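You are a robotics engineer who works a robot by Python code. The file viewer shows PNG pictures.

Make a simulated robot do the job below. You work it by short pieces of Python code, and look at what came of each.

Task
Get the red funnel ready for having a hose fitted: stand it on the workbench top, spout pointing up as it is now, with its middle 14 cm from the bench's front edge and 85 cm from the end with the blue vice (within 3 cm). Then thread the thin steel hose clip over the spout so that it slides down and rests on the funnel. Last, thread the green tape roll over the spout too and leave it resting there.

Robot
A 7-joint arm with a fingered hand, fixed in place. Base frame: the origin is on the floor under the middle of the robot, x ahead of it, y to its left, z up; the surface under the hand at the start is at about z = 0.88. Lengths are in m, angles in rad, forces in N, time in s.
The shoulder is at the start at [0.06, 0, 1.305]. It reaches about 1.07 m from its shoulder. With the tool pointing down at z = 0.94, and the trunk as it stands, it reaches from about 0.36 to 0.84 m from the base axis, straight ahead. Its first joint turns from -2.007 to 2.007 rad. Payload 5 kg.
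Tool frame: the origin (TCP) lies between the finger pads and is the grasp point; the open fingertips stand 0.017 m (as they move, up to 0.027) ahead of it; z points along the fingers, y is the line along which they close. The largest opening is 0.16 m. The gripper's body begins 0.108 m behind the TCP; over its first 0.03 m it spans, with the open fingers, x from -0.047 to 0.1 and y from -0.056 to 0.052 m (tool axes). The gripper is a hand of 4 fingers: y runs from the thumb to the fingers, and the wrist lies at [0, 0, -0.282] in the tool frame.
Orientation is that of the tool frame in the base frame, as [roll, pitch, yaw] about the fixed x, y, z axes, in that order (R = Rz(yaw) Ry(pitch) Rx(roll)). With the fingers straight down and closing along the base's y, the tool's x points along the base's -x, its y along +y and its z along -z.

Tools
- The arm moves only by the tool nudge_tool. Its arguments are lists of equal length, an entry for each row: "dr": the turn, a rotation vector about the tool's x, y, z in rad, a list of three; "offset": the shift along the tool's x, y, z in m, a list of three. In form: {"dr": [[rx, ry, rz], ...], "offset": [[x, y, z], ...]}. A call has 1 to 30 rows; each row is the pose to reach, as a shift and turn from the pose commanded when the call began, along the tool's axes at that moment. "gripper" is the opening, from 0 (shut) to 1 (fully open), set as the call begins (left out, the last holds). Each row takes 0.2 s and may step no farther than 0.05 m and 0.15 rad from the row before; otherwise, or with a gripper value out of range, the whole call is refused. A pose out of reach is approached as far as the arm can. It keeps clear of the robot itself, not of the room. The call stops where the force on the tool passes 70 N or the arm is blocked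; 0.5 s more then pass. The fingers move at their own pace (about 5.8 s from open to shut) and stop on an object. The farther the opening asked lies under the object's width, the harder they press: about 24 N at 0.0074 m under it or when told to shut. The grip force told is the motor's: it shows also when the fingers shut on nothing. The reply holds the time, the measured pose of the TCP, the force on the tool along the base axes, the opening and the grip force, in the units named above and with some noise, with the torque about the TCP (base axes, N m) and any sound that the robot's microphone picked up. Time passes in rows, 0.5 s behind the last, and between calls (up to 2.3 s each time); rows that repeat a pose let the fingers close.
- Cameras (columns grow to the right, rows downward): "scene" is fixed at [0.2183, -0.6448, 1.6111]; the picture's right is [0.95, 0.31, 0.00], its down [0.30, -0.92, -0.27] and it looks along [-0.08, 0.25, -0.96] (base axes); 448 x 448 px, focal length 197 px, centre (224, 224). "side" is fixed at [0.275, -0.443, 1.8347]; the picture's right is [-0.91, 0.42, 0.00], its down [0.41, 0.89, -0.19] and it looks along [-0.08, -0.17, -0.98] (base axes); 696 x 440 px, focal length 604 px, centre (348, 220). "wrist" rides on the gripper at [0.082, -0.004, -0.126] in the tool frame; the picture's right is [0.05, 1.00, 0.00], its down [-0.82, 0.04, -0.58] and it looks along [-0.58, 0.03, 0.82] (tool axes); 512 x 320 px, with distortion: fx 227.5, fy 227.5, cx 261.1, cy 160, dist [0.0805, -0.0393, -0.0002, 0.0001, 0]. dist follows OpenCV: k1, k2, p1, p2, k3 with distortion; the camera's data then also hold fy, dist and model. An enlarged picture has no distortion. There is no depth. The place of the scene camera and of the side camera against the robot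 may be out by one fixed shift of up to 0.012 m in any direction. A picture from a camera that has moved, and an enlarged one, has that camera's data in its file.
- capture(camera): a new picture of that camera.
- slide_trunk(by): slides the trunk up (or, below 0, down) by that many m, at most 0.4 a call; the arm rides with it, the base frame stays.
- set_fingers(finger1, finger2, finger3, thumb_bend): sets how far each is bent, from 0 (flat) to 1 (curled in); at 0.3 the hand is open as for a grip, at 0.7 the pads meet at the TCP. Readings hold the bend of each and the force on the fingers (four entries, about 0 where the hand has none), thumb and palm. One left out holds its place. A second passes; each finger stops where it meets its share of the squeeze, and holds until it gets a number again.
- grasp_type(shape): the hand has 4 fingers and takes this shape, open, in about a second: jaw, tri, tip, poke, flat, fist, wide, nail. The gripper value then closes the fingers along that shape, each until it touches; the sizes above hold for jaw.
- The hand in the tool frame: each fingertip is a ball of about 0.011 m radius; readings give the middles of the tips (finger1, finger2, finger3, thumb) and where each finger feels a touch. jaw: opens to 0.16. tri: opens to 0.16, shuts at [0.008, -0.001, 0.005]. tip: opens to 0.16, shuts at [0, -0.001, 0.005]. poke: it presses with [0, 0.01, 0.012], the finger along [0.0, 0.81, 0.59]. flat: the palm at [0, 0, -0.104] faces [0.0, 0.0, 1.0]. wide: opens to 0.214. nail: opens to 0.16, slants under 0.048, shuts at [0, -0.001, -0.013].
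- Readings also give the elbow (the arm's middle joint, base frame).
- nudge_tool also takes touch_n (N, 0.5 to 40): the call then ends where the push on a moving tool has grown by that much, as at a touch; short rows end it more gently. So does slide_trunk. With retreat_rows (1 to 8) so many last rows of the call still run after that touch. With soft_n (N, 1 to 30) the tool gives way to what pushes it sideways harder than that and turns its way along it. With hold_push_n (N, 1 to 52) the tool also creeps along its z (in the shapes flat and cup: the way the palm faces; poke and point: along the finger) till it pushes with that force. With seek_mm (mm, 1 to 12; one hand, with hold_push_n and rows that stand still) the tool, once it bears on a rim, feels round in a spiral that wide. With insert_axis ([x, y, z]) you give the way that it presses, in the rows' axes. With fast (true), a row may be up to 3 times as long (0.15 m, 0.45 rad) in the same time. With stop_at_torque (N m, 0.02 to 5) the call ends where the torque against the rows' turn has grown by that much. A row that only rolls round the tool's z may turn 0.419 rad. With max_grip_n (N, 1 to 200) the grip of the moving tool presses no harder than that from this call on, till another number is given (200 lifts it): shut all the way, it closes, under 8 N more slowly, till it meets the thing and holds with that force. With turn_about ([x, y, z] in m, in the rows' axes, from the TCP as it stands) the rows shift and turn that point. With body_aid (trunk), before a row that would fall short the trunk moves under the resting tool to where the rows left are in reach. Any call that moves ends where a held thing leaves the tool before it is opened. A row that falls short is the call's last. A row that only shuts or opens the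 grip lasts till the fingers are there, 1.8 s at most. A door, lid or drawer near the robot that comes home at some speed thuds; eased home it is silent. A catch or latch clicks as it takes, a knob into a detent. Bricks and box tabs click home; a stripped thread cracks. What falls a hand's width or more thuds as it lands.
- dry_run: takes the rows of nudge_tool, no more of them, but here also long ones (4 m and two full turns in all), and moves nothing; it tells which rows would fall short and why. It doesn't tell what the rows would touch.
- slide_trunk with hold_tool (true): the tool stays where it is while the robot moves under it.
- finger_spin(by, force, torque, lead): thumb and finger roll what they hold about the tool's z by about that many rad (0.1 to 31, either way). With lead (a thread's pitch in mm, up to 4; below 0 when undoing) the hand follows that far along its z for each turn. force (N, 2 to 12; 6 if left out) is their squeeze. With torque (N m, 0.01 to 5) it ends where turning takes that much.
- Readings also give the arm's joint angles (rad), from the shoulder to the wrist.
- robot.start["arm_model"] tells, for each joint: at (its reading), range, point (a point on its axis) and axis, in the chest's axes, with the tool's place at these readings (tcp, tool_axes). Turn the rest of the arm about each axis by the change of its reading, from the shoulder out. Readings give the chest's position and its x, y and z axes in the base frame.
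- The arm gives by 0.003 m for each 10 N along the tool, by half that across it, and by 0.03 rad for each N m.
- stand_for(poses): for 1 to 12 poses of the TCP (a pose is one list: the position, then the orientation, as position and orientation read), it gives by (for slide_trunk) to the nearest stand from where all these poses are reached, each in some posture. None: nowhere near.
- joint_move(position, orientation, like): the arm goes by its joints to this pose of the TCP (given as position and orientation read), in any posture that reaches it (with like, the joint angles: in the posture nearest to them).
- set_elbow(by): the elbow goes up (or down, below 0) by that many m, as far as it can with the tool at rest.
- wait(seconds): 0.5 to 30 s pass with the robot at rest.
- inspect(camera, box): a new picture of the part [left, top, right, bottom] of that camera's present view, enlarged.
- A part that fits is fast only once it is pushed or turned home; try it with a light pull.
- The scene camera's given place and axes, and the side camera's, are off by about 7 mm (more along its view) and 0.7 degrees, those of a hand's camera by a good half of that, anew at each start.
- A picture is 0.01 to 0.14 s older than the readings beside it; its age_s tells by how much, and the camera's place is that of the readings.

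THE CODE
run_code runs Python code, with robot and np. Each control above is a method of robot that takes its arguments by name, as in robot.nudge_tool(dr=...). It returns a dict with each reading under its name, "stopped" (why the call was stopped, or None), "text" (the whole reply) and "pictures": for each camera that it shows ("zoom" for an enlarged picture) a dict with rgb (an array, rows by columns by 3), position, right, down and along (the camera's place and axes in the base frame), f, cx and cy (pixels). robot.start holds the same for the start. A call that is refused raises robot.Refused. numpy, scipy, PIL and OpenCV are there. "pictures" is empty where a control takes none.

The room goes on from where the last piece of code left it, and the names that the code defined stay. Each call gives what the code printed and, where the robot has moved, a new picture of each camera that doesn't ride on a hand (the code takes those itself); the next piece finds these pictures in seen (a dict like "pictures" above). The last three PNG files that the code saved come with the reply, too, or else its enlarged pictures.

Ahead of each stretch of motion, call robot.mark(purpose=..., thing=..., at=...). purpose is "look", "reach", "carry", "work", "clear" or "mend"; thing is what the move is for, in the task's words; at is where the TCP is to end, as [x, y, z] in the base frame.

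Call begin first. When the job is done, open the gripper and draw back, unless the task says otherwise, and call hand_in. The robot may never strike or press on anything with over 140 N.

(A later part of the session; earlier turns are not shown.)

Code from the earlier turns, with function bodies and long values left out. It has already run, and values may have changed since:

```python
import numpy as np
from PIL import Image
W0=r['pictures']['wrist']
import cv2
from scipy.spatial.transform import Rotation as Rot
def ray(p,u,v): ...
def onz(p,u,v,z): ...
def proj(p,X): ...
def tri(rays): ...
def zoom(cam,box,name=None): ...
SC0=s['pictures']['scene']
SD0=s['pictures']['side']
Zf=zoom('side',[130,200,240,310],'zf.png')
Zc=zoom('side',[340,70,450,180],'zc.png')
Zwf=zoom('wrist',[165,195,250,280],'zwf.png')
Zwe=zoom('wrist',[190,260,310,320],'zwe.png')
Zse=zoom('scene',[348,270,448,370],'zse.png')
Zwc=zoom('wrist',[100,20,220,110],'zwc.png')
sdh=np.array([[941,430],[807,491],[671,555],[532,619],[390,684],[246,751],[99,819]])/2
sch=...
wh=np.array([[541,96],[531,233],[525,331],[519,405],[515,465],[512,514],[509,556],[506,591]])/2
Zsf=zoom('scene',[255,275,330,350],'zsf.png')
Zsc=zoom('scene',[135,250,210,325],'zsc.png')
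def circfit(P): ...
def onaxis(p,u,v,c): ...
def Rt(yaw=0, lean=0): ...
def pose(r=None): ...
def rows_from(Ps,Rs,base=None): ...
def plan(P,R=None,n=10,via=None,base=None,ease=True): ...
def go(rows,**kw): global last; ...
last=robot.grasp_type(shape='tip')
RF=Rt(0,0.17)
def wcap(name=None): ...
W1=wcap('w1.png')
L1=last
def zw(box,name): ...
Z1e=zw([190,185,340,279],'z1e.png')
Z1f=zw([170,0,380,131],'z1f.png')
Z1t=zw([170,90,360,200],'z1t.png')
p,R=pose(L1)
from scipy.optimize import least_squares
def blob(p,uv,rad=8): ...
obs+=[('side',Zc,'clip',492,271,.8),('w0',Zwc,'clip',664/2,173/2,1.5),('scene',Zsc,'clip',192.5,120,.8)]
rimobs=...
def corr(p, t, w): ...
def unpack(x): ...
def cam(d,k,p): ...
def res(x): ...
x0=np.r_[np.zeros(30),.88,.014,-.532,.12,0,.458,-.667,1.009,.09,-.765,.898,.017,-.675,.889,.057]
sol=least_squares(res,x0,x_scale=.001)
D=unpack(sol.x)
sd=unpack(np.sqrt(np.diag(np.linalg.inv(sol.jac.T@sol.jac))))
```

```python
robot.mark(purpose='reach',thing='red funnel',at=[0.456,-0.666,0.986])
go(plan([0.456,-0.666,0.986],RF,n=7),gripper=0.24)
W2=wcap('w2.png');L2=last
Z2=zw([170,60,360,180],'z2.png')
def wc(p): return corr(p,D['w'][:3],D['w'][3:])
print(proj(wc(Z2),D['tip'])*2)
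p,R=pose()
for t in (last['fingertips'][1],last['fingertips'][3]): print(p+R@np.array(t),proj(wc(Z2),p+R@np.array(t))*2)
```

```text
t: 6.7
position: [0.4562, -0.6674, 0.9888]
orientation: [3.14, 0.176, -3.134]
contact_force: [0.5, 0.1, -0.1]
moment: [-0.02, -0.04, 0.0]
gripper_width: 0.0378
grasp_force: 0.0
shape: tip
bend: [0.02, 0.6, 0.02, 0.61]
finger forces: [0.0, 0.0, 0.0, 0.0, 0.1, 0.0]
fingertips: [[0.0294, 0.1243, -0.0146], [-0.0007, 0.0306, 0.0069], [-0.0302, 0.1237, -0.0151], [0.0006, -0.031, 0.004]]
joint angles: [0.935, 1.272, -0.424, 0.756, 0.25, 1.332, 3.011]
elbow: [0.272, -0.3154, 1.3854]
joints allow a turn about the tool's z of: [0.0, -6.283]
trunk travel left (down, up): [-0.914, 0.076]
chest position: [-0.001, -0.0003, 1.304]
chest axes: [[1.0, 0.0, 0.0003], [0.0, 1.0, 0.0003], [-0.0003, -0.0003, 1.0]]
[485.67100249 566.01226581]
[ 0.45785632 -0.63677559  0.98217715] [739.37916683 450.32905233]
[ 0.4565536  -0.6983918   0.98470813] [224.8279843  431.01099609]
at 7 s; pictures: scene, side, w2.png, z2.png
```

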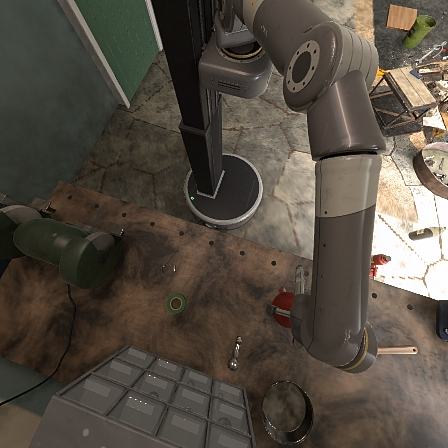

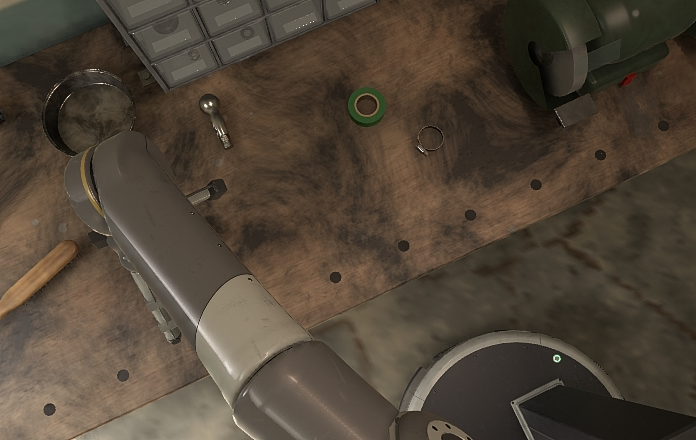

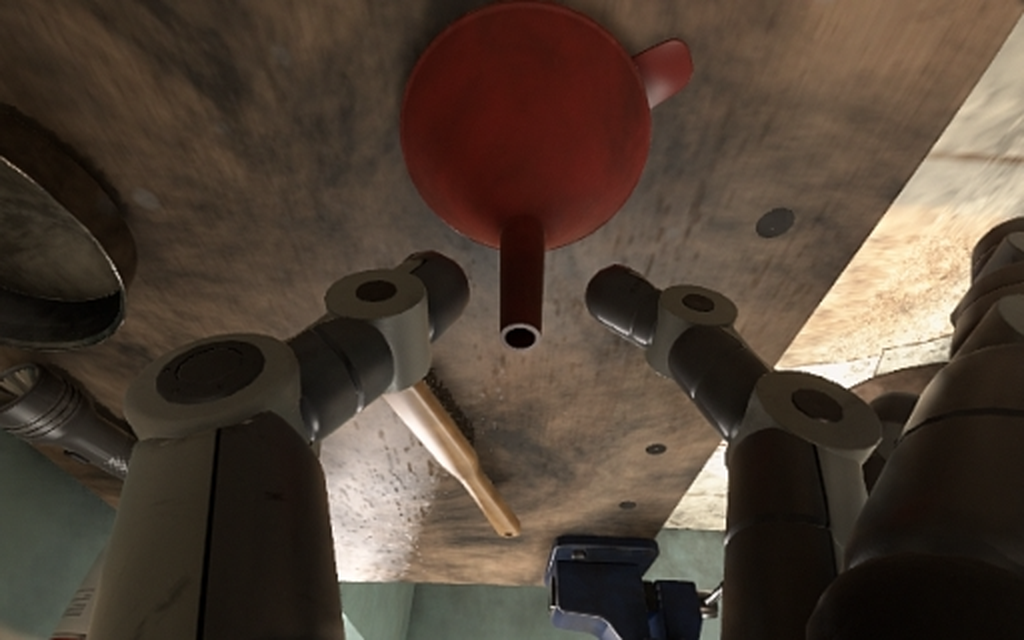

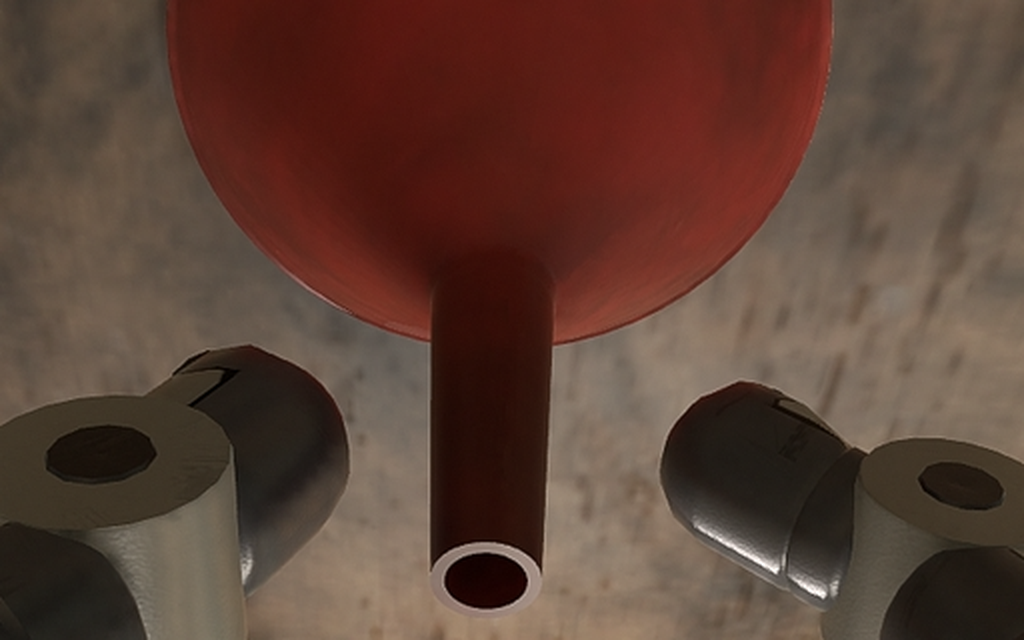

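```python
Z2h=zw([280,90,420,270],'z2h.png')
print(tri([ray(wc(Z2),486.5/2,579/2),ray(wc(Z1f),429.5/2,537/2),ray(wc(Zwf),221,270.5)]))
print(circfit([onz(wc(W2),u/2,v/2,.8835) for u,v in [(401,128),(528,2),(651,125),(470,238),(580,236)]]))
print([np.round(onz(wc(W2),u/2,v/2,.8817),4) for u,v in [(775,223),(656,449),(627,505),(345,581),(545,585)]])
```

```text
(array([ 0.45422433, -0.66739551,  1.00789424]), [0.0005406563228402816, 0.0004015290905492374, 0.0002914332466008513])
(array([ 0.45903446, -0.6666204 ]), np.float64(0.057658634814789625), np.float64(0.0005194768303198281))
[array([ 0.4928, -0.5311,  0.8817]), array([ 0.7325, -0.5312,  0.8817]), array([ 0.8521, -0.532 ,  0.8817]), array([ 1.1413, -0.8942,  0.8817]), array([ 1.1413, -0.5956,  0.8817])]
at 7 s; pictures: z2h.png
```

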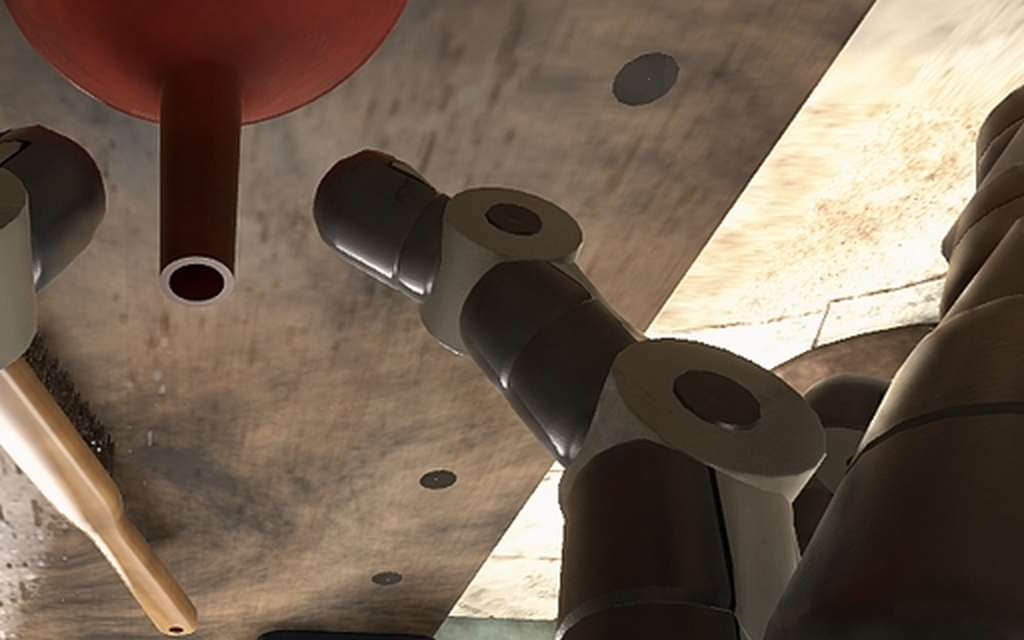

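```python
p,R=pose()
P=p+np.array([0.001,-0.001,-0.002])
go(rows_from([P]*5,[R]*5),gripper=0.0,max_grip_n=10)
W3=wcap('w3.png');L3=last
Z3=zw([170,60,360,180],'z3.png')
```

```text
t: 8.1
position: [0.4574, -0.6681, 0.9862]
orientation: [3.14, 0.174, -3.134]
contact_force: [0.1, -0.1, 0.6]
mean force: [0.08, -0.07, 0.12]
moment: [0.01, 0.01, 0.02]
gripper_width: 0.0109
grasp_force: 7.7
shape: tip
bend: [0.02, 0.67, 0.02, 0.67]
finger forces: [0.1, 3.5, 0.0, 0.1, 3.2, 0.0]
fingertips: [[0.0303, 0.1226, -0.0136], [0.0004, 0.0158, 0.0053], [-0.03, 0.1234, -0.0141], [0.0004, -0.0196, 0.0043]]
touch: [-, [0.0013, 0.0079, 0.0056], -, [0.0031, -0.0092, 0.0039]]
joint angles: [0.939, 1.281, -0.424, 0.744, 0.25, 1.333, 3.012]
elbow: [0.2697, -0.3171, 1.3821]
joints allow a turn about the tool's z of: [0.0, -6.283]
trunk travel left (down, up): [-0.914, 0.076]
chest position: [-0.0006, -0.0002, 1.304]
chest axes: [[1.0, 0.0, -0.0001], [0.0, 1.0, 0.0002], [0.0001, -0.0002, 1.0]]
at 8 s; pictures: scene, side, w3.png, z3.png
```

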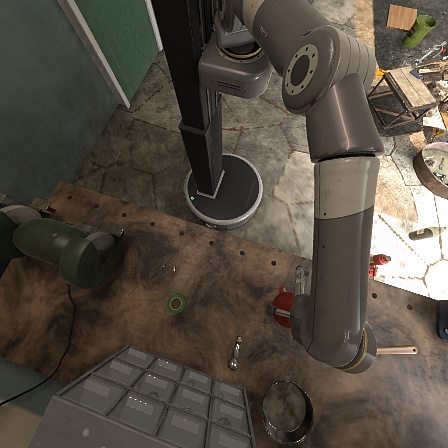

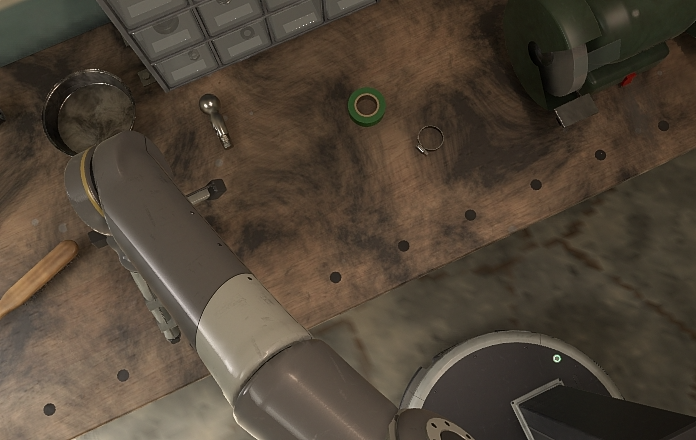

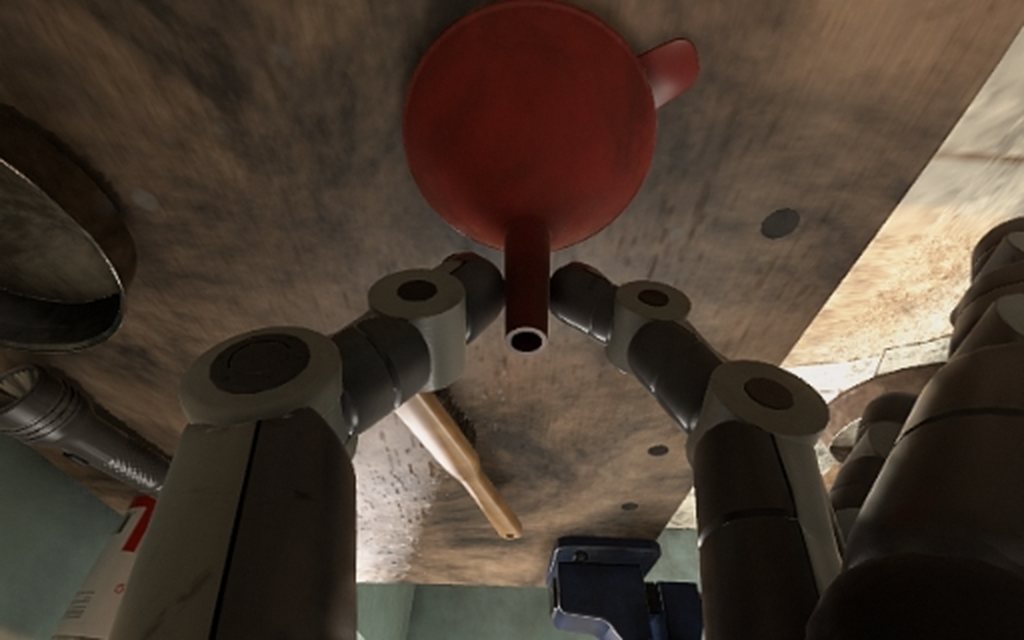

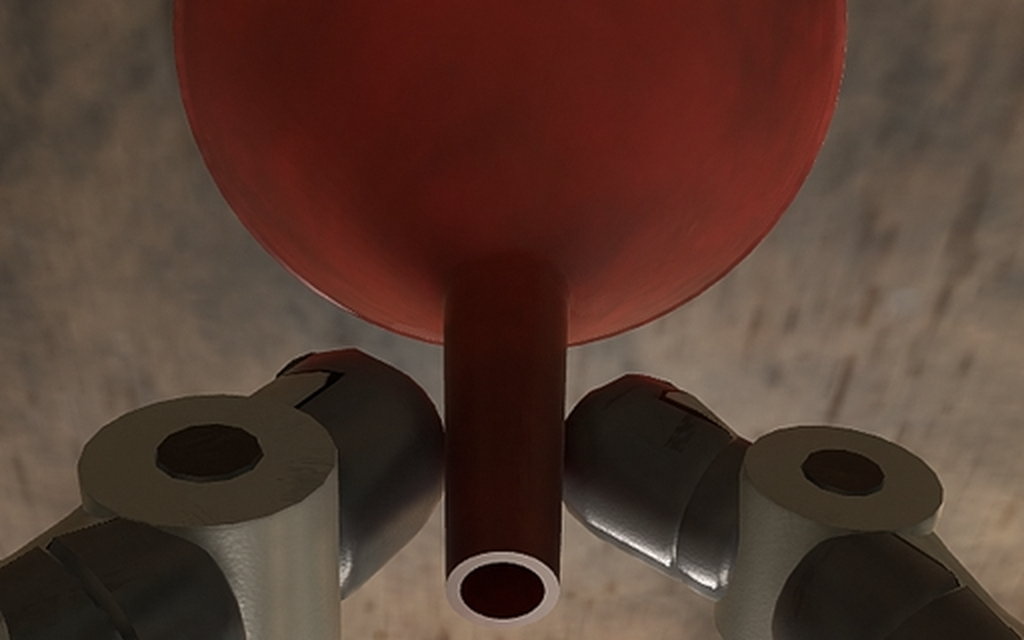

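```python
T=np.array([0.299,-0.617])
robot.mark(purpose='carry',thing='red funnel',at=[T[0],T[1],0.986])
pg,Rg=pose()
go(plan([T[0],T[1],0.995],Rg,n=14,via=[pg+[0,0,0.05],[T[0],T[1],1.04]]))
W4=wcap('w4.png');L4=last
Z4=zw([170,60,360,180],'z4.png')
```

```text
t: 11.2
position: [0.2989, -0.617, 0.9929]
orientation: [3.14, 0.176, -3.135]
contact_force: [-0.7, 0.2, -0.7]
moment: [-0.01, -0.04, 0.01]
gripper_width: 0.0101
grasp_force: 9.9
shape: tip
bend: [0.27, 0.68, 0.27, 0.67]
finger forces: [0.1, 8.4, 0.0, 0.1, 8.2, 0.0]
fingertips: [[0.0302, 0.0944, 0.0053], [0.0001, 0.0155, 0.0065], [-0.0302, 0.0944, 0.0051], [-0.0005, -0.0179, 0.0042]]
touch: [-, [0.0016, 0.0075, 0.0067], -, [0.0031, -0.0078, 0.0038]]
joint angles: [1.009, 0.96, -0.412, 1.401, 0.394, 1.031, 2.735]
elbow: [0.2257, -0.2957, 1.4959]
joints allow a turn about the tool's z of: [0.873, -6.283]
trunk travel left (down, up): [-0.914, 0.076]
chest position: [-0.0006, -0.0003, 1.304]
chest axes: [[1.0, 0.0, -0.0001], [0.0, 1.0, 0.0003], [0.0001, -0.0003, 1.0]]
at 11 s; pictures: scene, side, w4.png, z4.png
```

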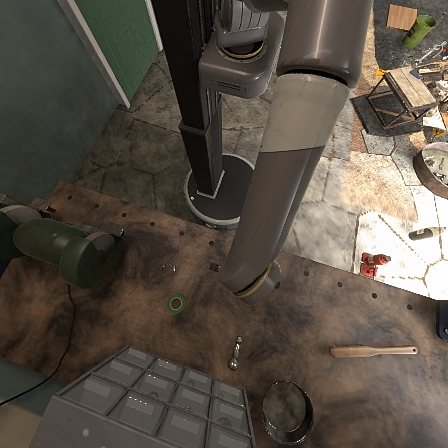

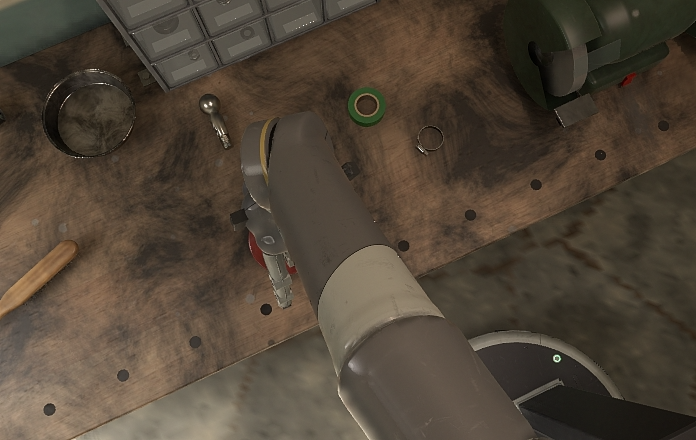

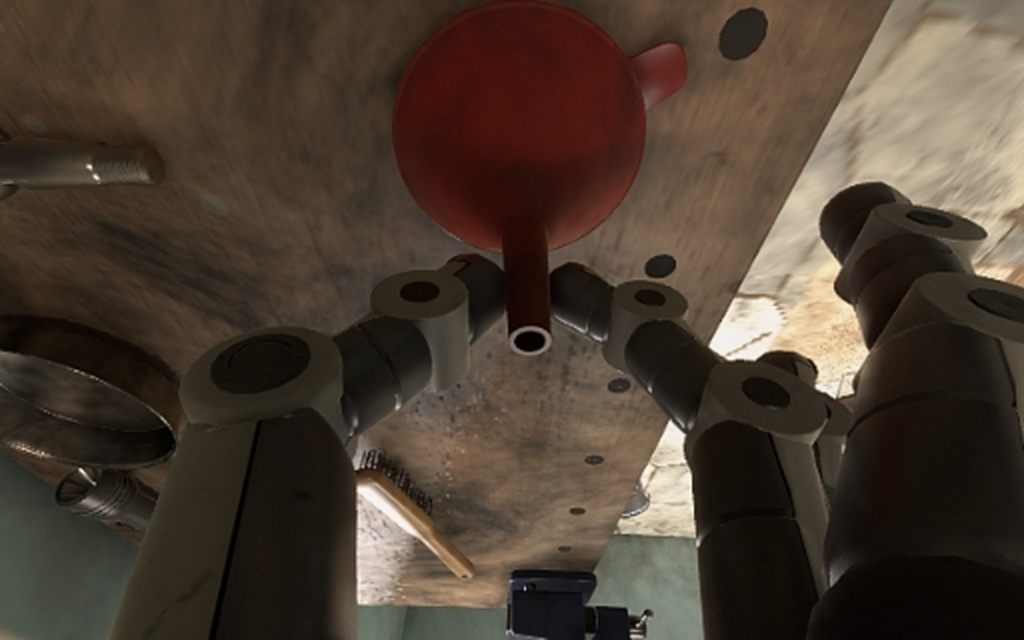

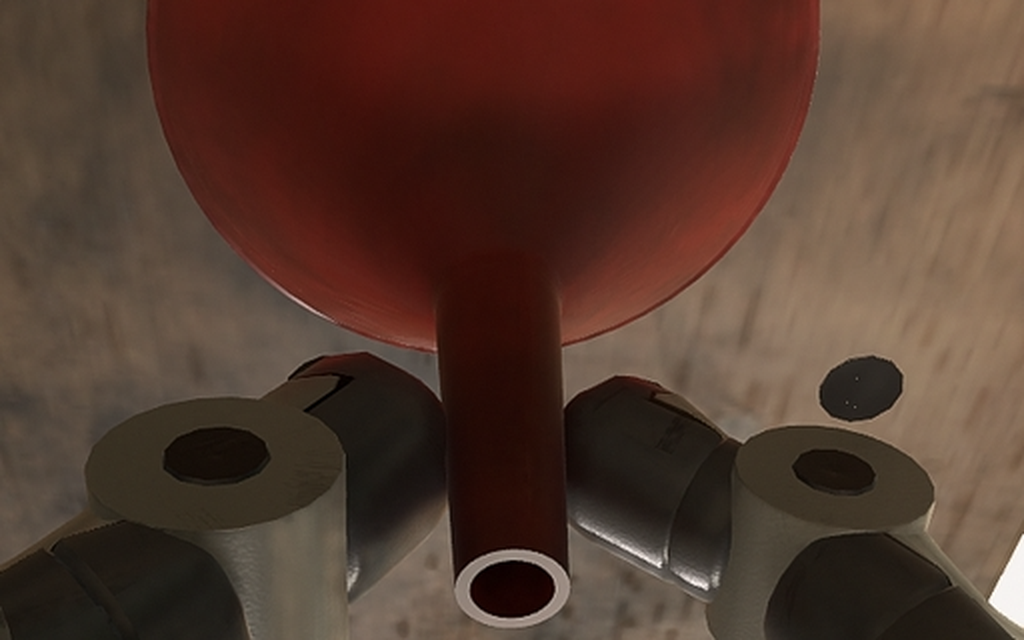

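```python
p,R=pose()
go(plan([p[0],p[1]-0.003,0.9845],R,n=5,ease=False),touch_n=4)
W5=wcap('w5.png');L5=last
print(circfit([onz(wc(W4),u/2,v/2,.890) for u,v in [(392,128),(520,0),(647,125),(465,240),(575,238)]]))
```

```text
t: 12.7
position: [0.2987, -0.6202, 0.9848]
orientation: [3.14, 0.176, -3.134]
contact_force: [0.3, 0.6, 0.0]
moment: [0.03, 0.01, -0.01]
gripper_width: 0.0101
grasp_force: 10.3
shape: tip
bend: [0.27, 0.68, 0.27, 0.67]
finger forces: [0.0, 9.2, 0.0, 0.0, 8.6, 0.1]
fingertips: [[0.0302, 0.0944, 0.0053], [0.0001, 0.0155, 0.0065], [-0.0302, 0.0944, 0.0051], [-0.0005, -0.0179, 0.0042]]
touch: [-, [0.0024, 0.0082, 0.0056], -, [0.0033, -0.0077, 0.0045]]
joint angles: [1.014, 0.979, -0.408, 1.388, 0.403, 1.026, 2.731]
elbow: [0.2275, -0.2992, 1.4887]
joints allow a turn about the tool's z of: [0.873, -6.283]
trunk travel left (down, up): [-0.914, 0.076]
chest position: [-0.0007, 0.0001, 1.3041]
chest axes: [[1.0, 0.0, 0.0], [0.0, 1.0, 0.0], [0.0, 0.0, 1.0]]
(array([ 0.29977295, -0.62047499]), np.float64(0.05828640815851171), np.float64(0.0005526671721056046))
at 13 s; pictures: scene, side, w5.png
```

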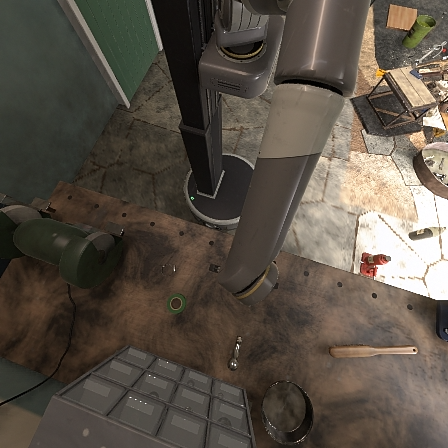

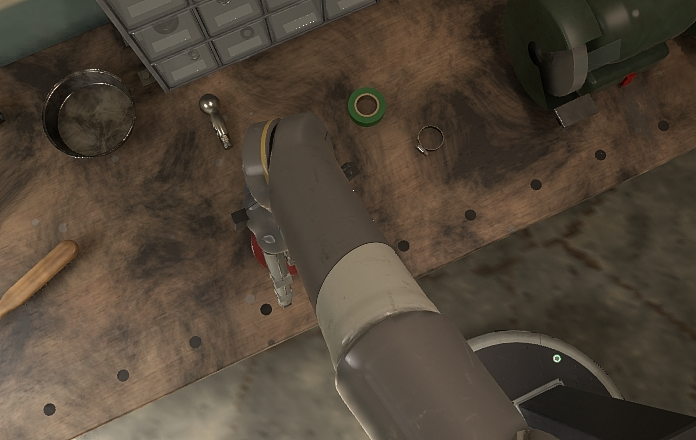

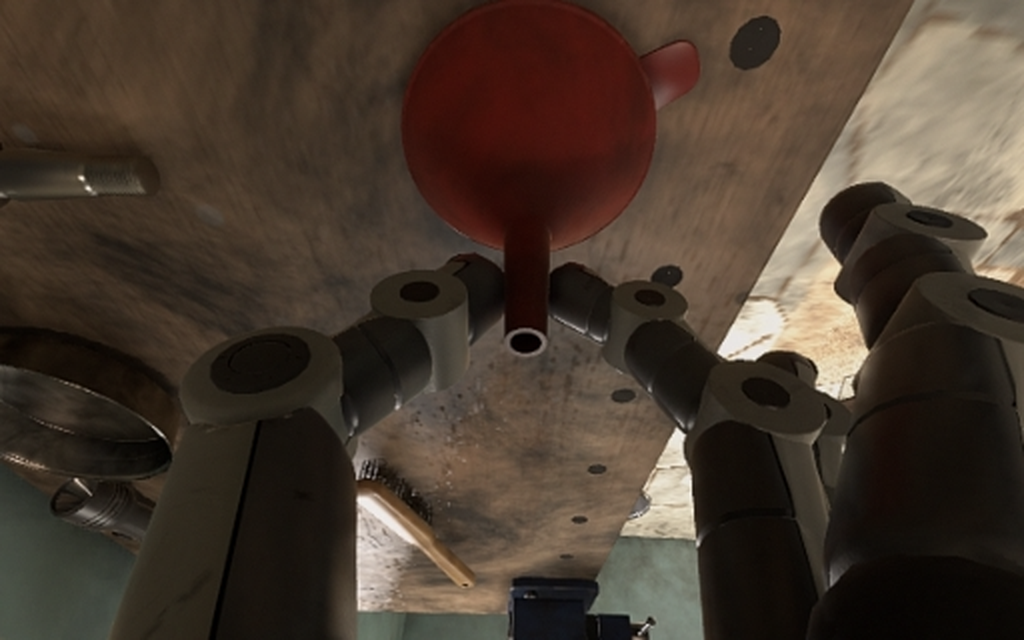

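```python
SDc=lambda p: corr(p,D['side'][:3],D['side'][3:])
SCc=lambda p: corr(p,D['scene'][:3],D['scene'][3:])
print('grinder',[np.round(onz(SDc(SD0),504,25,z),3) for z in (.9,1.0,1.1)],[np.round(onz(SCc(SC0),368/3,750/3,z),3) for z in (.9,1.0,1.1)])
print('cabinet',np.round(onz(SDc(SD0),334/2,184/2,.882),3),np.round(onz(SDc(SD0),752/2,6/2,.882),3),np.round(onz(SCc(SC0),385/3,1036/3,.882),3))
robot.mark(purpose='clear',thing='red funnel',at=[0.27,-0.622,1.02])
p,R=pose()
rw=plan([0.27,-0.622,1.02],R,n=5,via=[p+[0,0,0.025]])
rw={k:[[0,0,0]]*3+v for k,v in rw.items()}
go(rw,gripper=0.39)
W6=wcap('w6.png');L6=last
Z6=zw([150,0,380,180],'z6.png')
```

```text
grinder [array([-0.183, -0.795,  0.9  ]), array([-0.135, -0.757,  1.   ]), array([-0.086, -0.72 ,  1.1  ])] [array([-0.163, -0.655,  0.9  ]), array([-0.109, -0.653,  1.   ]), array([-0.055, -0.651,  1.1  ])]
cabinet [ 0.378 -0.932  0.882] [-0.01  -0.932  0.882] [-0.018 -0.933  0.882]
t: 16.0
position: [0.2716, -0.6208, 1.021]
orientation: [-3.141, 0.176, -3.134]
contact_force: [0.0, -0.7, -0.9]
moment: [0.02, -0.01, 0.0]
gripper_width: 0.0613
grasp_force: 0.1
shape: tip
bend: [0.01, 0.54, 0.01, 0.55]
finger forces: [0.0, 0.0, 0.1, 0.1, 0.1, 0.0]
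fingertips: [[0.03, 0.1248, -0.0144], [-0.0002, 0.0413, 0.0069], [-0.0296, 0.1259, -0.0157], [0.0001, -0.0445, 0.0038]]
joint angles: [1.047, 0.908, -0.414, 1.426, 0.354, 1.066, 2.7]
elbow: [0.2085, -0.2904, 1.5157]
joints allow a turn about the tool's z of: [0.873, -6.283]
trunk travel left (down, up): [-0.914, 0.076]
chest position: [-0.0004, -0.0002, 1.3051]
chest axes: [[1.0, 0.0, -0.0001], [0.0, 1.0, 0.0003], [0.0001, -0.0003, 1.0]]
at 16 s; pictures: scene, side, w6.png, z6.png
```

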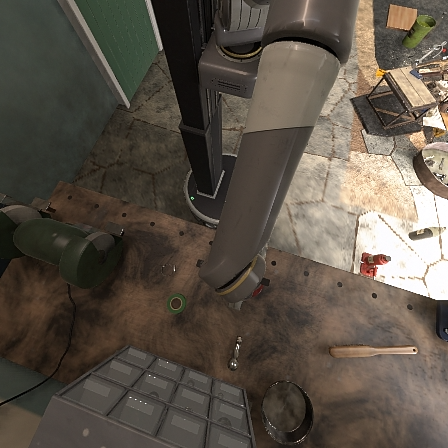

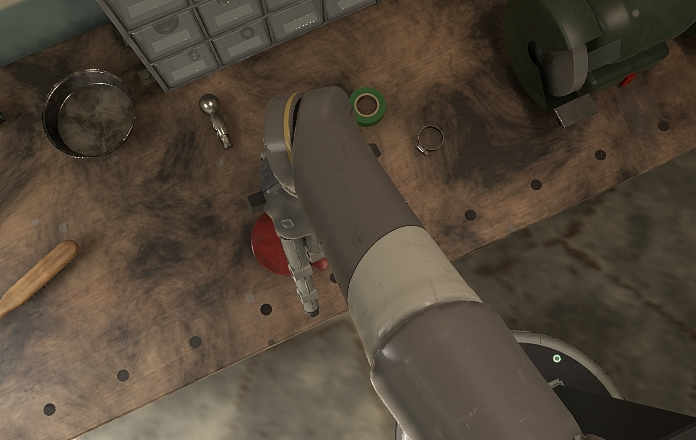

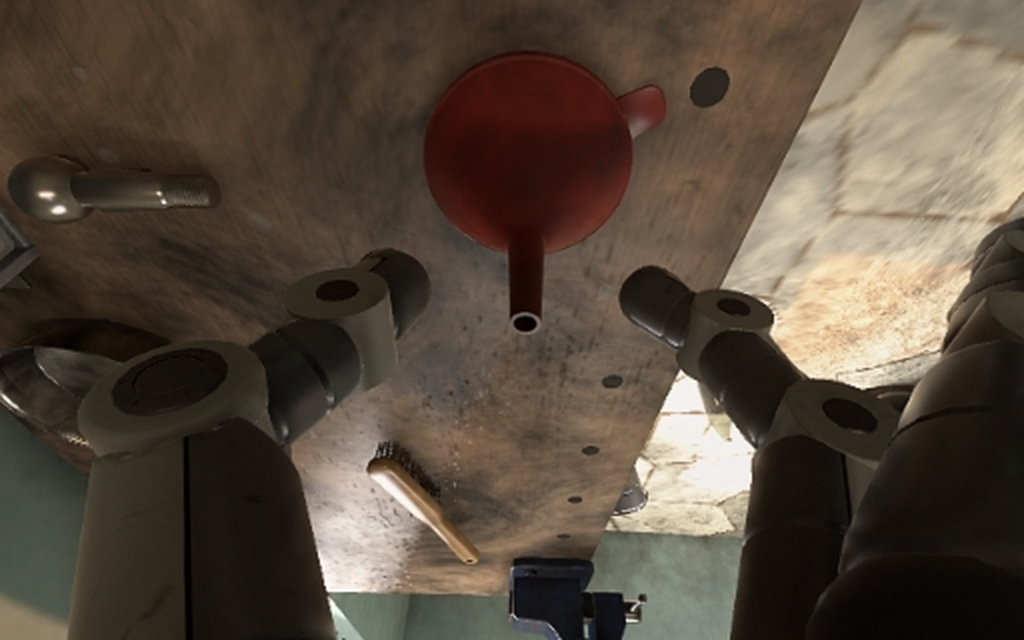

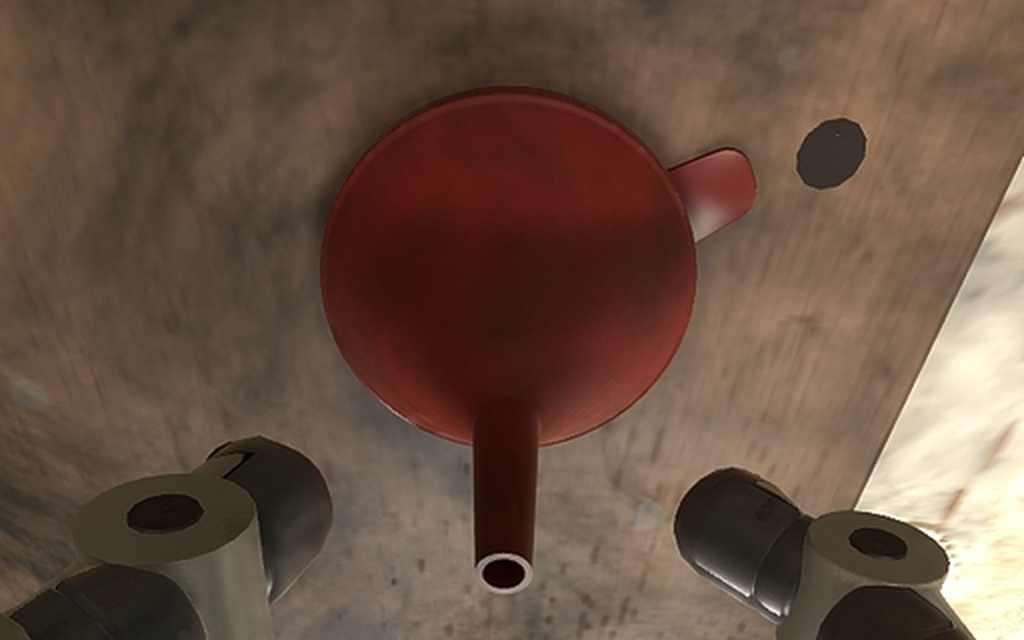

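```python
F1,rr,e=circfit([onz(wc(Z6),u/2,v/2,.8835) for u,v in [(321,275),(510,86),(697,265),(400,418),(560,440),(380,135),(640,135)]]);print(F1,rr,e)
print('tip',onaxis(wc(Z6),504/2,573/2,F1))
print('front edge',np.round(onz(wc(Z6),1020/2,160/2,.8817),4),np.round(onz(wc(Z6),866/2,512/2,.8817),4))
Zg1=zoom('side',[490,0,696,150],'zg1.png')
Zg2=zoom('scene',[40,205,140,305],'zg2.png')
print('rest',tri([ray(SDc(SD0),558,115),ray(SCc(SC0),366/3,697/3)]))
```

```text
[ 0.29730763 -0.61765153] 0.05865798311727507 0.0004844167768298493
tip (np.float64(1.0047023508999986), np.float64(0.0005766930650673856), array([ 0.2973383 , -0.61822741,  1.00470235]))
front edge [ 0.2494 -0.4776  0.8817] [ 0.3798 -0.4726  0.8817]
rest (array([-0.1493577 , -0.60114284,  0.97867366]), [0.0008155354806701871, 0.000815535480670381])
at 16 s; pictures: zg1.png, zg2.png
```

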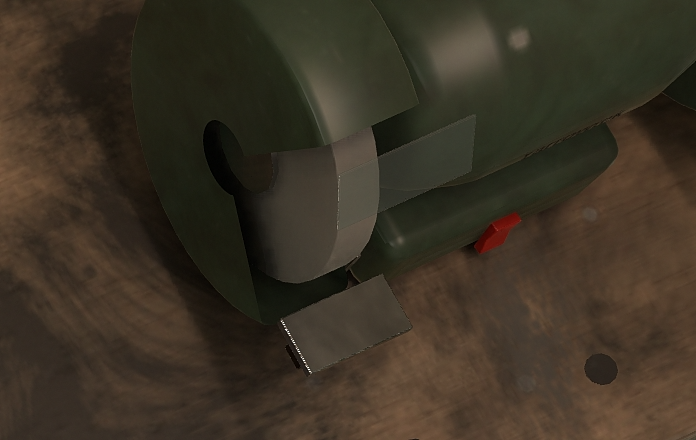

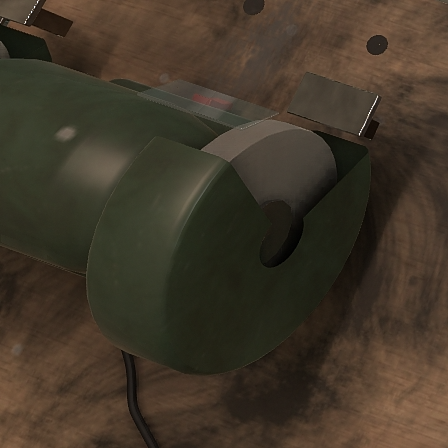

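```python
robot.mark(purpose='reach',thing='steel hose clip',at=[0.014,-0.671,0.899])
RC=Rt(0.25,0)
go(plan([0.014,-0.671,0.932],RC,n=12,via=[[0.05,-0.665,1.03]]),gripper=0.39)
W7=wcap('w7.png');L7=last
Z7=zw([170,50,360,180],'z7.png')
print(proj(wc(Z7),D['clip'])*2)
```

```text
t: 18.9
position: [0.0113, -0.6701, 0.9305]
orientation: [3.14, 0.0, -2.902]
contact_force: [-0.5, 0.7, 0.3]
moment: [0.0, 0.02, -0.02]
gripper_width: 0.0613
grasp_force: 0.1
shape: tip
bend: [0.01, 0.54, 0.01, 0.55]
finger forces: [0.0, 0.0, 0.1, 0.0, 0.0, 0.0]
fingertips: [[0.03, 0.1248, -0.0144], [-0.0002, 0.0413, 0.0069], [-0.0296, 0.1259, -0.0157], [0.0001, -0.0445, 0.0038]]
joint angles: [1.401, 1.119, -0.412, 1.253, 0.22, 1.012, 2.278]
elbow: [0.1057, -0.3641, 1.4416]
joints allow a turn about the tool's z of: [1.222, -5.934]
trunk travel left (down, up): [-0.914, 0.076]
chest position: [-0.0007, 0.001, 1.3045]
chest axes: [[1.0, 0.0, 0.0], [0.0, 1.0, 0.0001], [0.0, -0.0001, 1.0]]
[478.14107875 345.83649462]
at 19 s; pictures: scene, side, w7.png, z7.png
```

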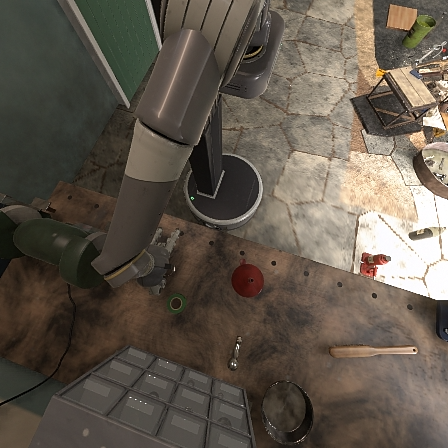

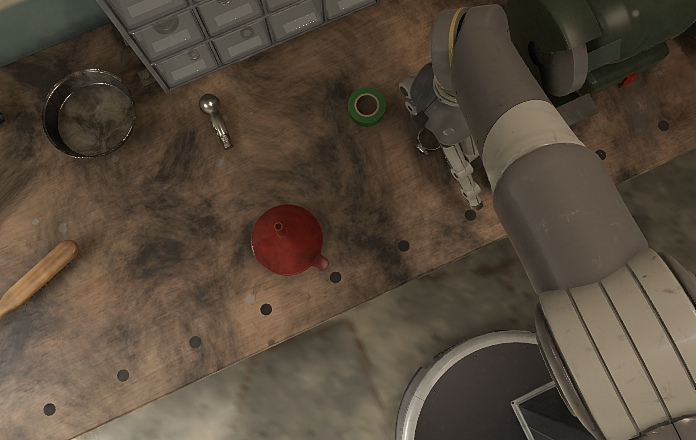

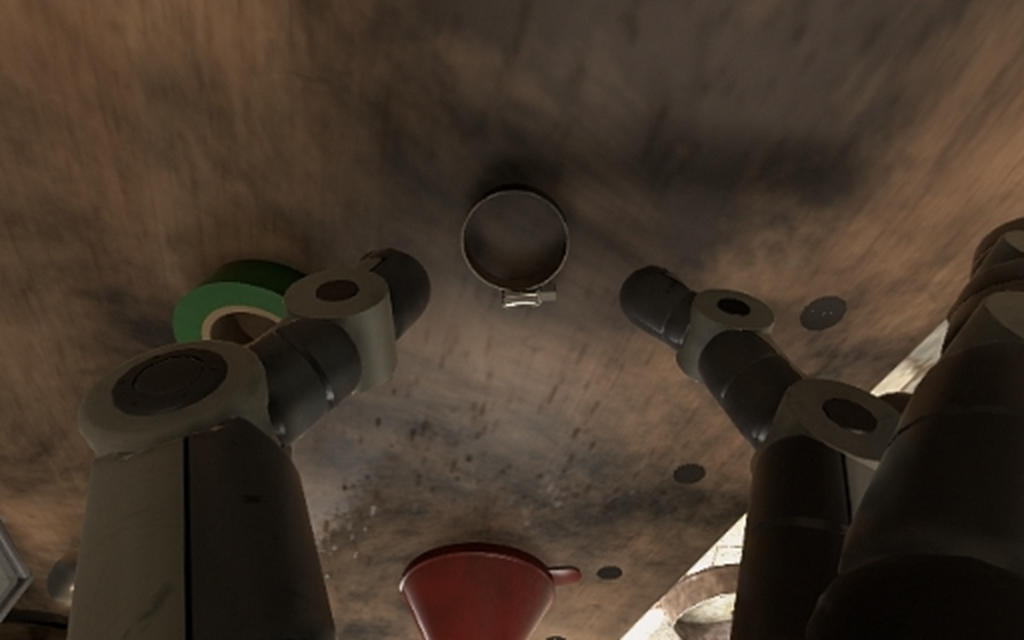

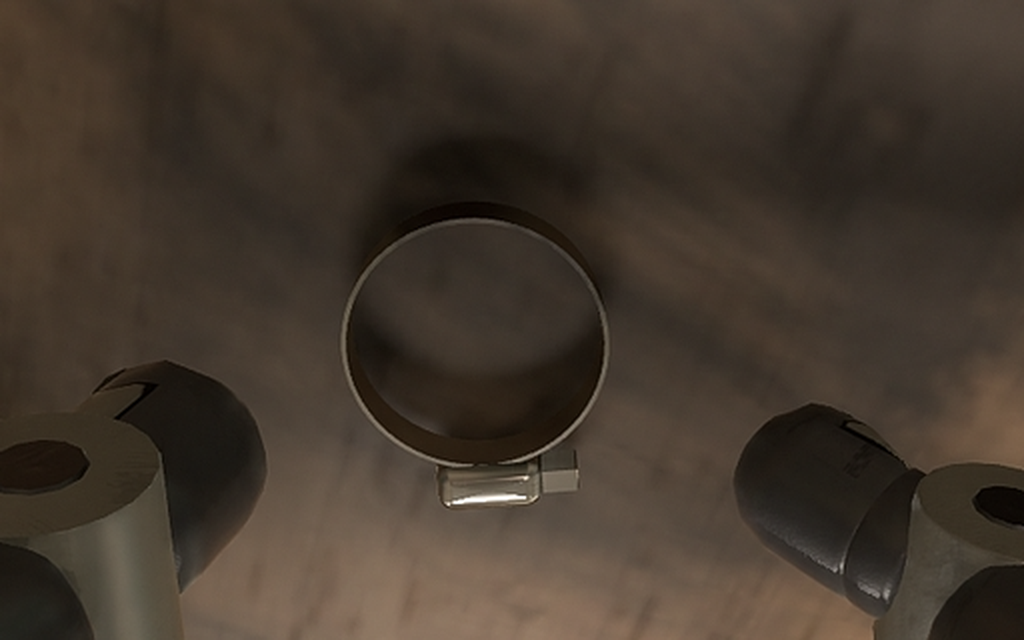

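```python
pts=[(341,342),(609,340),(475,217),(475,466),(380,252),(570,252),(382,430),(570,428)]
for z in (.886,.888,.890,.892): print(z,circfit([onz(wc(Z7),u/2,v/2,z) for u,v in pts]))
a=onz(wc(Z7),475/2,462/2,.889);print('wall',onaxis(wc(Z7),475/2,439/2,a[:2]))
a=onz(wc(Z7),475/2,217/2,.889);print('wall',onaxis(wc(Z7),475/2,201/2,a[:2]))
print('holes',[np.round(onz(wc(W7),u/2,v/2,.8817),4) for u,v in [(823,313),(689,473),(609,573)]])
Zf1=zoom('side',[235,185,345,295],'zf1.png')
Zsf1=zoom('scene',[210,240,285,315],'zsf1.png')
```

```text
0.886 (array([ 0.0156541 , -0.67166766]), np.float64(0.02164939211314718), np.float64(0.00016098493245518338))
0.888 (array([ 0.0147299 , -0.67190617]), np.float64(0.02139044817202453), np.float64(0.00015905942467862505))
0.89 (array([ 0.0138057 , -0.67214468]), np.float64(0.021131504230913846), np.float64(0.00015713391690208751))
0.892 (array([ 0.0128815 , -0.67238318]), np.float64(0.020872560289788986), np.float64(0.00015520840912552493))
wall (np.float64(0.8812783461549949), np.float64(0.0001100703299370917), array([ 0.0342093 , -0.66634744,  0.88127835]))
wall (np.float64(0.8818724501522917), np.float64(0.00010166341196293056), array([-0.0061362 , -0.67804861,  0.88187245]))
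holes [array([ 0.0115, -0.5307,  0.8817]), array([ 0.1307, -0.5315,  0.8817]), array([ 0.2508, -0.5321,  0.8817])]
at 19 s; pictures: zf1.png, zsf1.png
```

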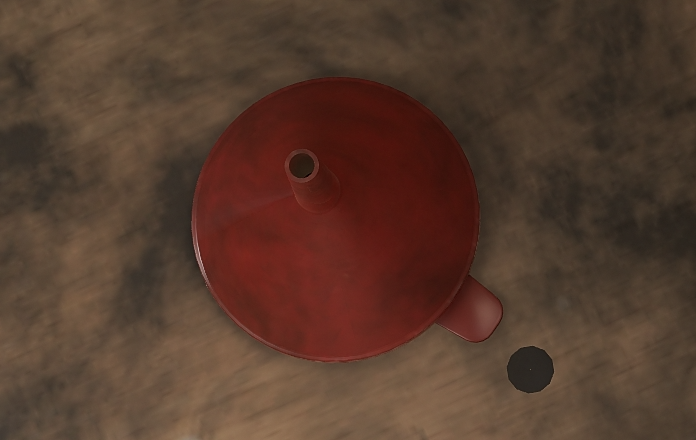

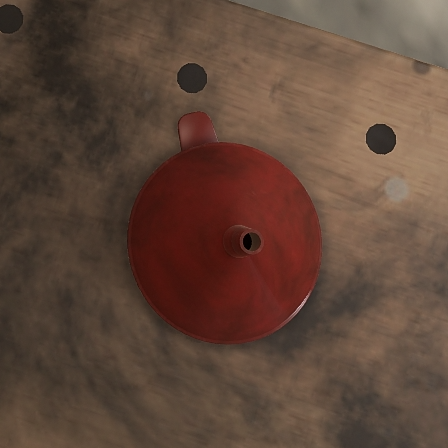

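```python
print('spout tip',tri([ray(SDc(Zf1),302,165),ray(SCc(Zsf1),251.5,242)]),onz(SDc(Zf1),302,165,1.005),onz(SCc(Zsf1),251.5,242,1.005))
p,R=pose()
C=np.array([0.0138,-0.6721])
zs=[0.926,0.921,0.916,0.911,0.907,0.904,0.902,0.9005,0.899,0.8975,0.896]
fr=[.35,.7,.9,1,1,1,1,1,1,1,1]
go(rows_from([np.r_[p[:2]+(C-p[:2])*f,z] for f,z in zip(fr,zs)],[R]*len(zs)),gripper=0.345,touch_n=2.5)
W8=wcap();L8=last
Z8=zw([170,70,360,200],'z8.png')
```

```text
spout tip (array([ 0.29725536, -0.61820078,  1.00378024]), [6.44004279935702e-05, 6.440042799357733e-05]) [ 0.29716101 -0.61791896  1.005     ] [ 0.2971589  -0.61827286  1.005     ]
t: 21.7
position: [0.0145, -0.6726, 0.8985]
orientation: [3.139, -0.002, -2.902]
contact_force: [-0.2, 0.3, 0.9]
moment: [0.03, 0.03, -0.01]
gripper_width: 0.0551
grasp_force: 0.1
shape: tip
bend: [0.02, 0.56, 0.02, 0.56]
finger forces: [0.1, 1.0, 0.1, 0.0, 0.1, 0.1]
fingertips: [[0.0303, 0.1235, -0.0156], [-0.0003, 0.038, 0.0061], [-0.0303, 0.1242, -0.0145], [-0.0001, -0.0401, 0.0037]]
touch: [-, [-0.0013, 0.038, 0.0189], -, -]
joint angles: [1.405, 1.183, -0.405, 1.215, 0.246, 0.984, 2.288]
elbow: [0.1067, -0.368, 1.4176]
joints allow a turn about the tool's z of: [1.222, -5.934]
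trunk travel left (down, up): [-0.913, 0.077]
chest position: [-0.0007, 0.001, 1.3045]
chest axes: [[1.0, 0.0, 0.0], [0.0, 1.0, 0.0002], [0.0, -0.0002, 1.0]]
stopped in row 11: the force on the tool changed by as much as was asked; the commanded pose now lies on the row's line, as far along as the tool got
at 22 s; pictures: scene, side, z8.png
```

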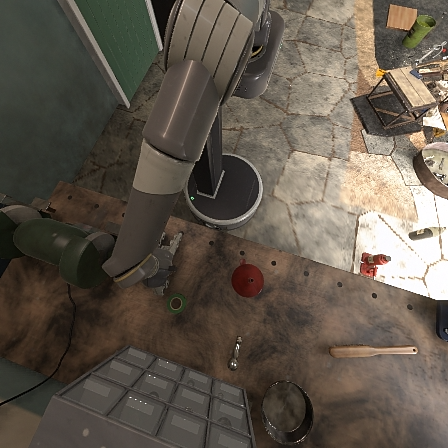

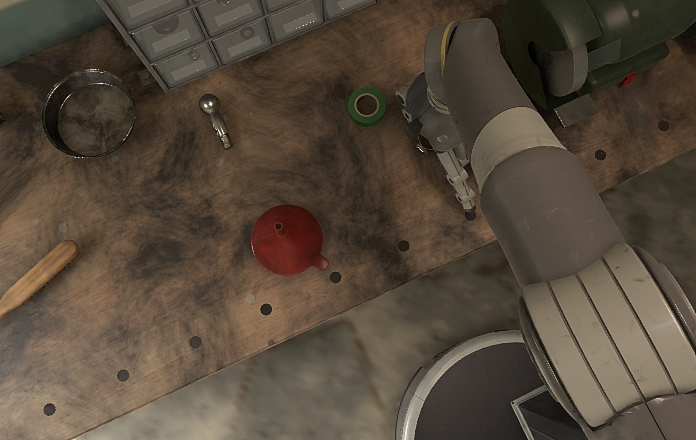

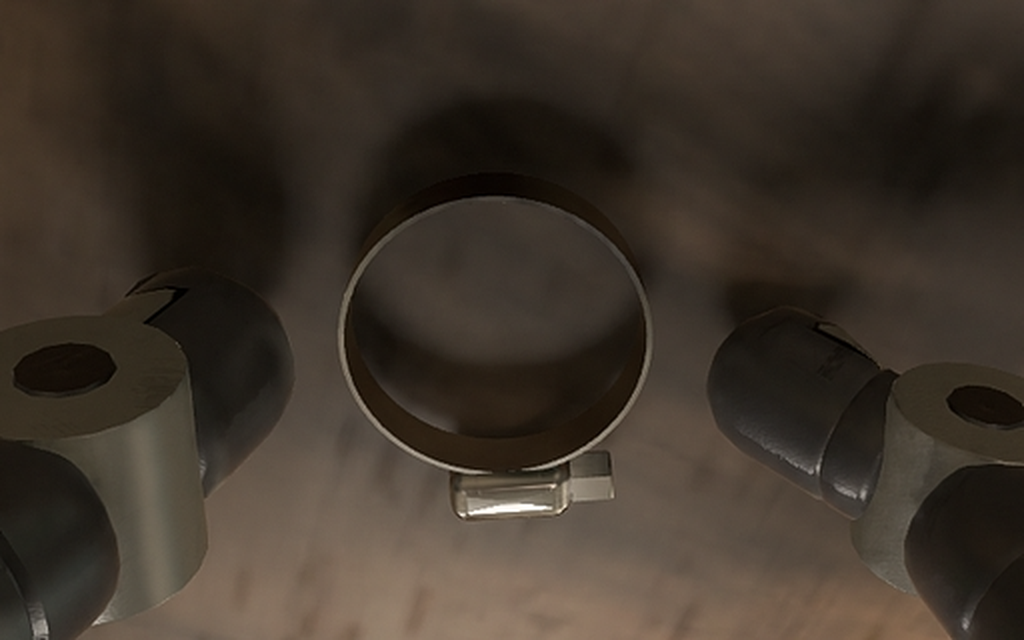

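```python
pts8=[(337,335),(653,335),(497,196),(495,476),(385,236),(606,236),(385,433),(606,433)]
def edge_ring(p,c,r0,r1,n=72,ch=None):
    g=p['rgb'].astype(np.float32).sum(2);out=[]
    for a in np.linspace(0,2*np.pi,n,endpoint=False):
        rs=np.linspace(0.85,1.12,120)
        xs=(c[0]+r0*rs*np.cos(a)).astype(np.float32);ys=(c[1]+r1*rs*np.sin(a)).astype(np.float32)
        v=cv2.remap(g,xs[None],ys[None],cv2.INTER_CUBIC)[0]
        from scipy.ndimage import gaussian_filter1d as gf
        w=gf(v,2)-gf(v,14);i=w.argmax();out.append((xs[i]+.5,ys[i]+.5))
    return np.array(out)
E8=edge_ring(Z8,(495/2,336/2),154/2,137/2);E7=edge_ring(Z7,(475/2,341/2),131/2,122/2)
def ringfit(p,E,r,x0,tilt=False):
    rays=[ray(p,u,v) for u,v in E];o=rays[0][0];d=np.array([a[1] for a in rays])
    def f(x):
        n=np.array([x[3],x[4],1.]) if tilt else np.array([0,0,1.])
        X=o+d*(((x[:3]-o)@n)/(d@n))[:,None]
        return np.r_[(np.linalg.norm(X-x[:3],axis=1)-r)/1e-4,x[3:]/.3]
    so=least_squares(f,np.r_[x0,0,0],loss='soft_l1',x_scale=1e-3);return so.x,np.median(np.abs(so.fun))
for nm,Z,E,L in(('7',Z7,E7,L7),('8',Z8,E8,L8)):
    p,R=pose(L)
    for cn,cf in(('raw',lambda a:a),('cor',wc)):
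        x,e=ringfit(cf(Z),E,0.0205,[.014,-.672,.888]);print(nm,cn,np.round(x[:3],4),e,'tool',np.round(R.T@(x[:3]-p),4),'at .888',circfit([onz(cf(Z),u,v,.888) for u,v in E]))
p,R=pose(L8)
for cn,cf in(('raw',lambda a:a),('cor',wc)):
  for t in (L8['fingertips'][1],L8['fingertips'][3],[0,.038,.0185]): print(cn,proj(cf(Z8),p+R@np.array([0,t[1],t[2]]))*2)
Zs8=zoom('side',[390,105,470,175],'zs8.png')
Zs8b=zoom('scene',[145,245,195,295],'zs8b.png')
Z8b=zw([290,115,370,175],'z8b.png')
```

```text
7 raw [ 0.0101 -0.6723  0.896 ] 1.4425026036283572 tool [ 0.0017 -0.002   0.0345] at .888 (array([ 0.01400537, -0.6713027 ]), np.float64(0.021562119208443795), np.float64(0.0003681988438308533))
7 cor [ 0.0128 -0.6723  0.8928] 1.302590264775829 tool [-0.0009 -0.0026  0.0377] at .888 (array([ 0.01517964, -0.67170428]), np.float64(0.021157282917305235), np.float64(0.00035100957722459934))
8 raw [ 0.0108 -0.6751  0.8958] 2.098764072089674 tool [ 0.0042 -0.0016  0.0027] at .888 (array([ 0.01534439, -0.67368733]), np.float64(0.021807813425216097), np.float64(0.0005444482010024789))
8 cor [ 0.0135 -0.675   0.8926] 1.8914974193156784 tool [ 0.0015 -0.0021  0.0059] at .888 (array([ 0.01634212, -0.67414841]), np.float64(0.021302349878510204), np.float64(0.0005186729003754897))
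raw [782.52313624 374.1733043 ]
raw [204.73856176 356.86236189]
raw [764.97345672 329.01745753]
cor [795.6604372  369.05054586]
cor [202.53744548 351.59406399]
cor [776.93527795 323.37494433]
at 22 s; pictures: zs8.png, zs8b.png, z8b.png
```

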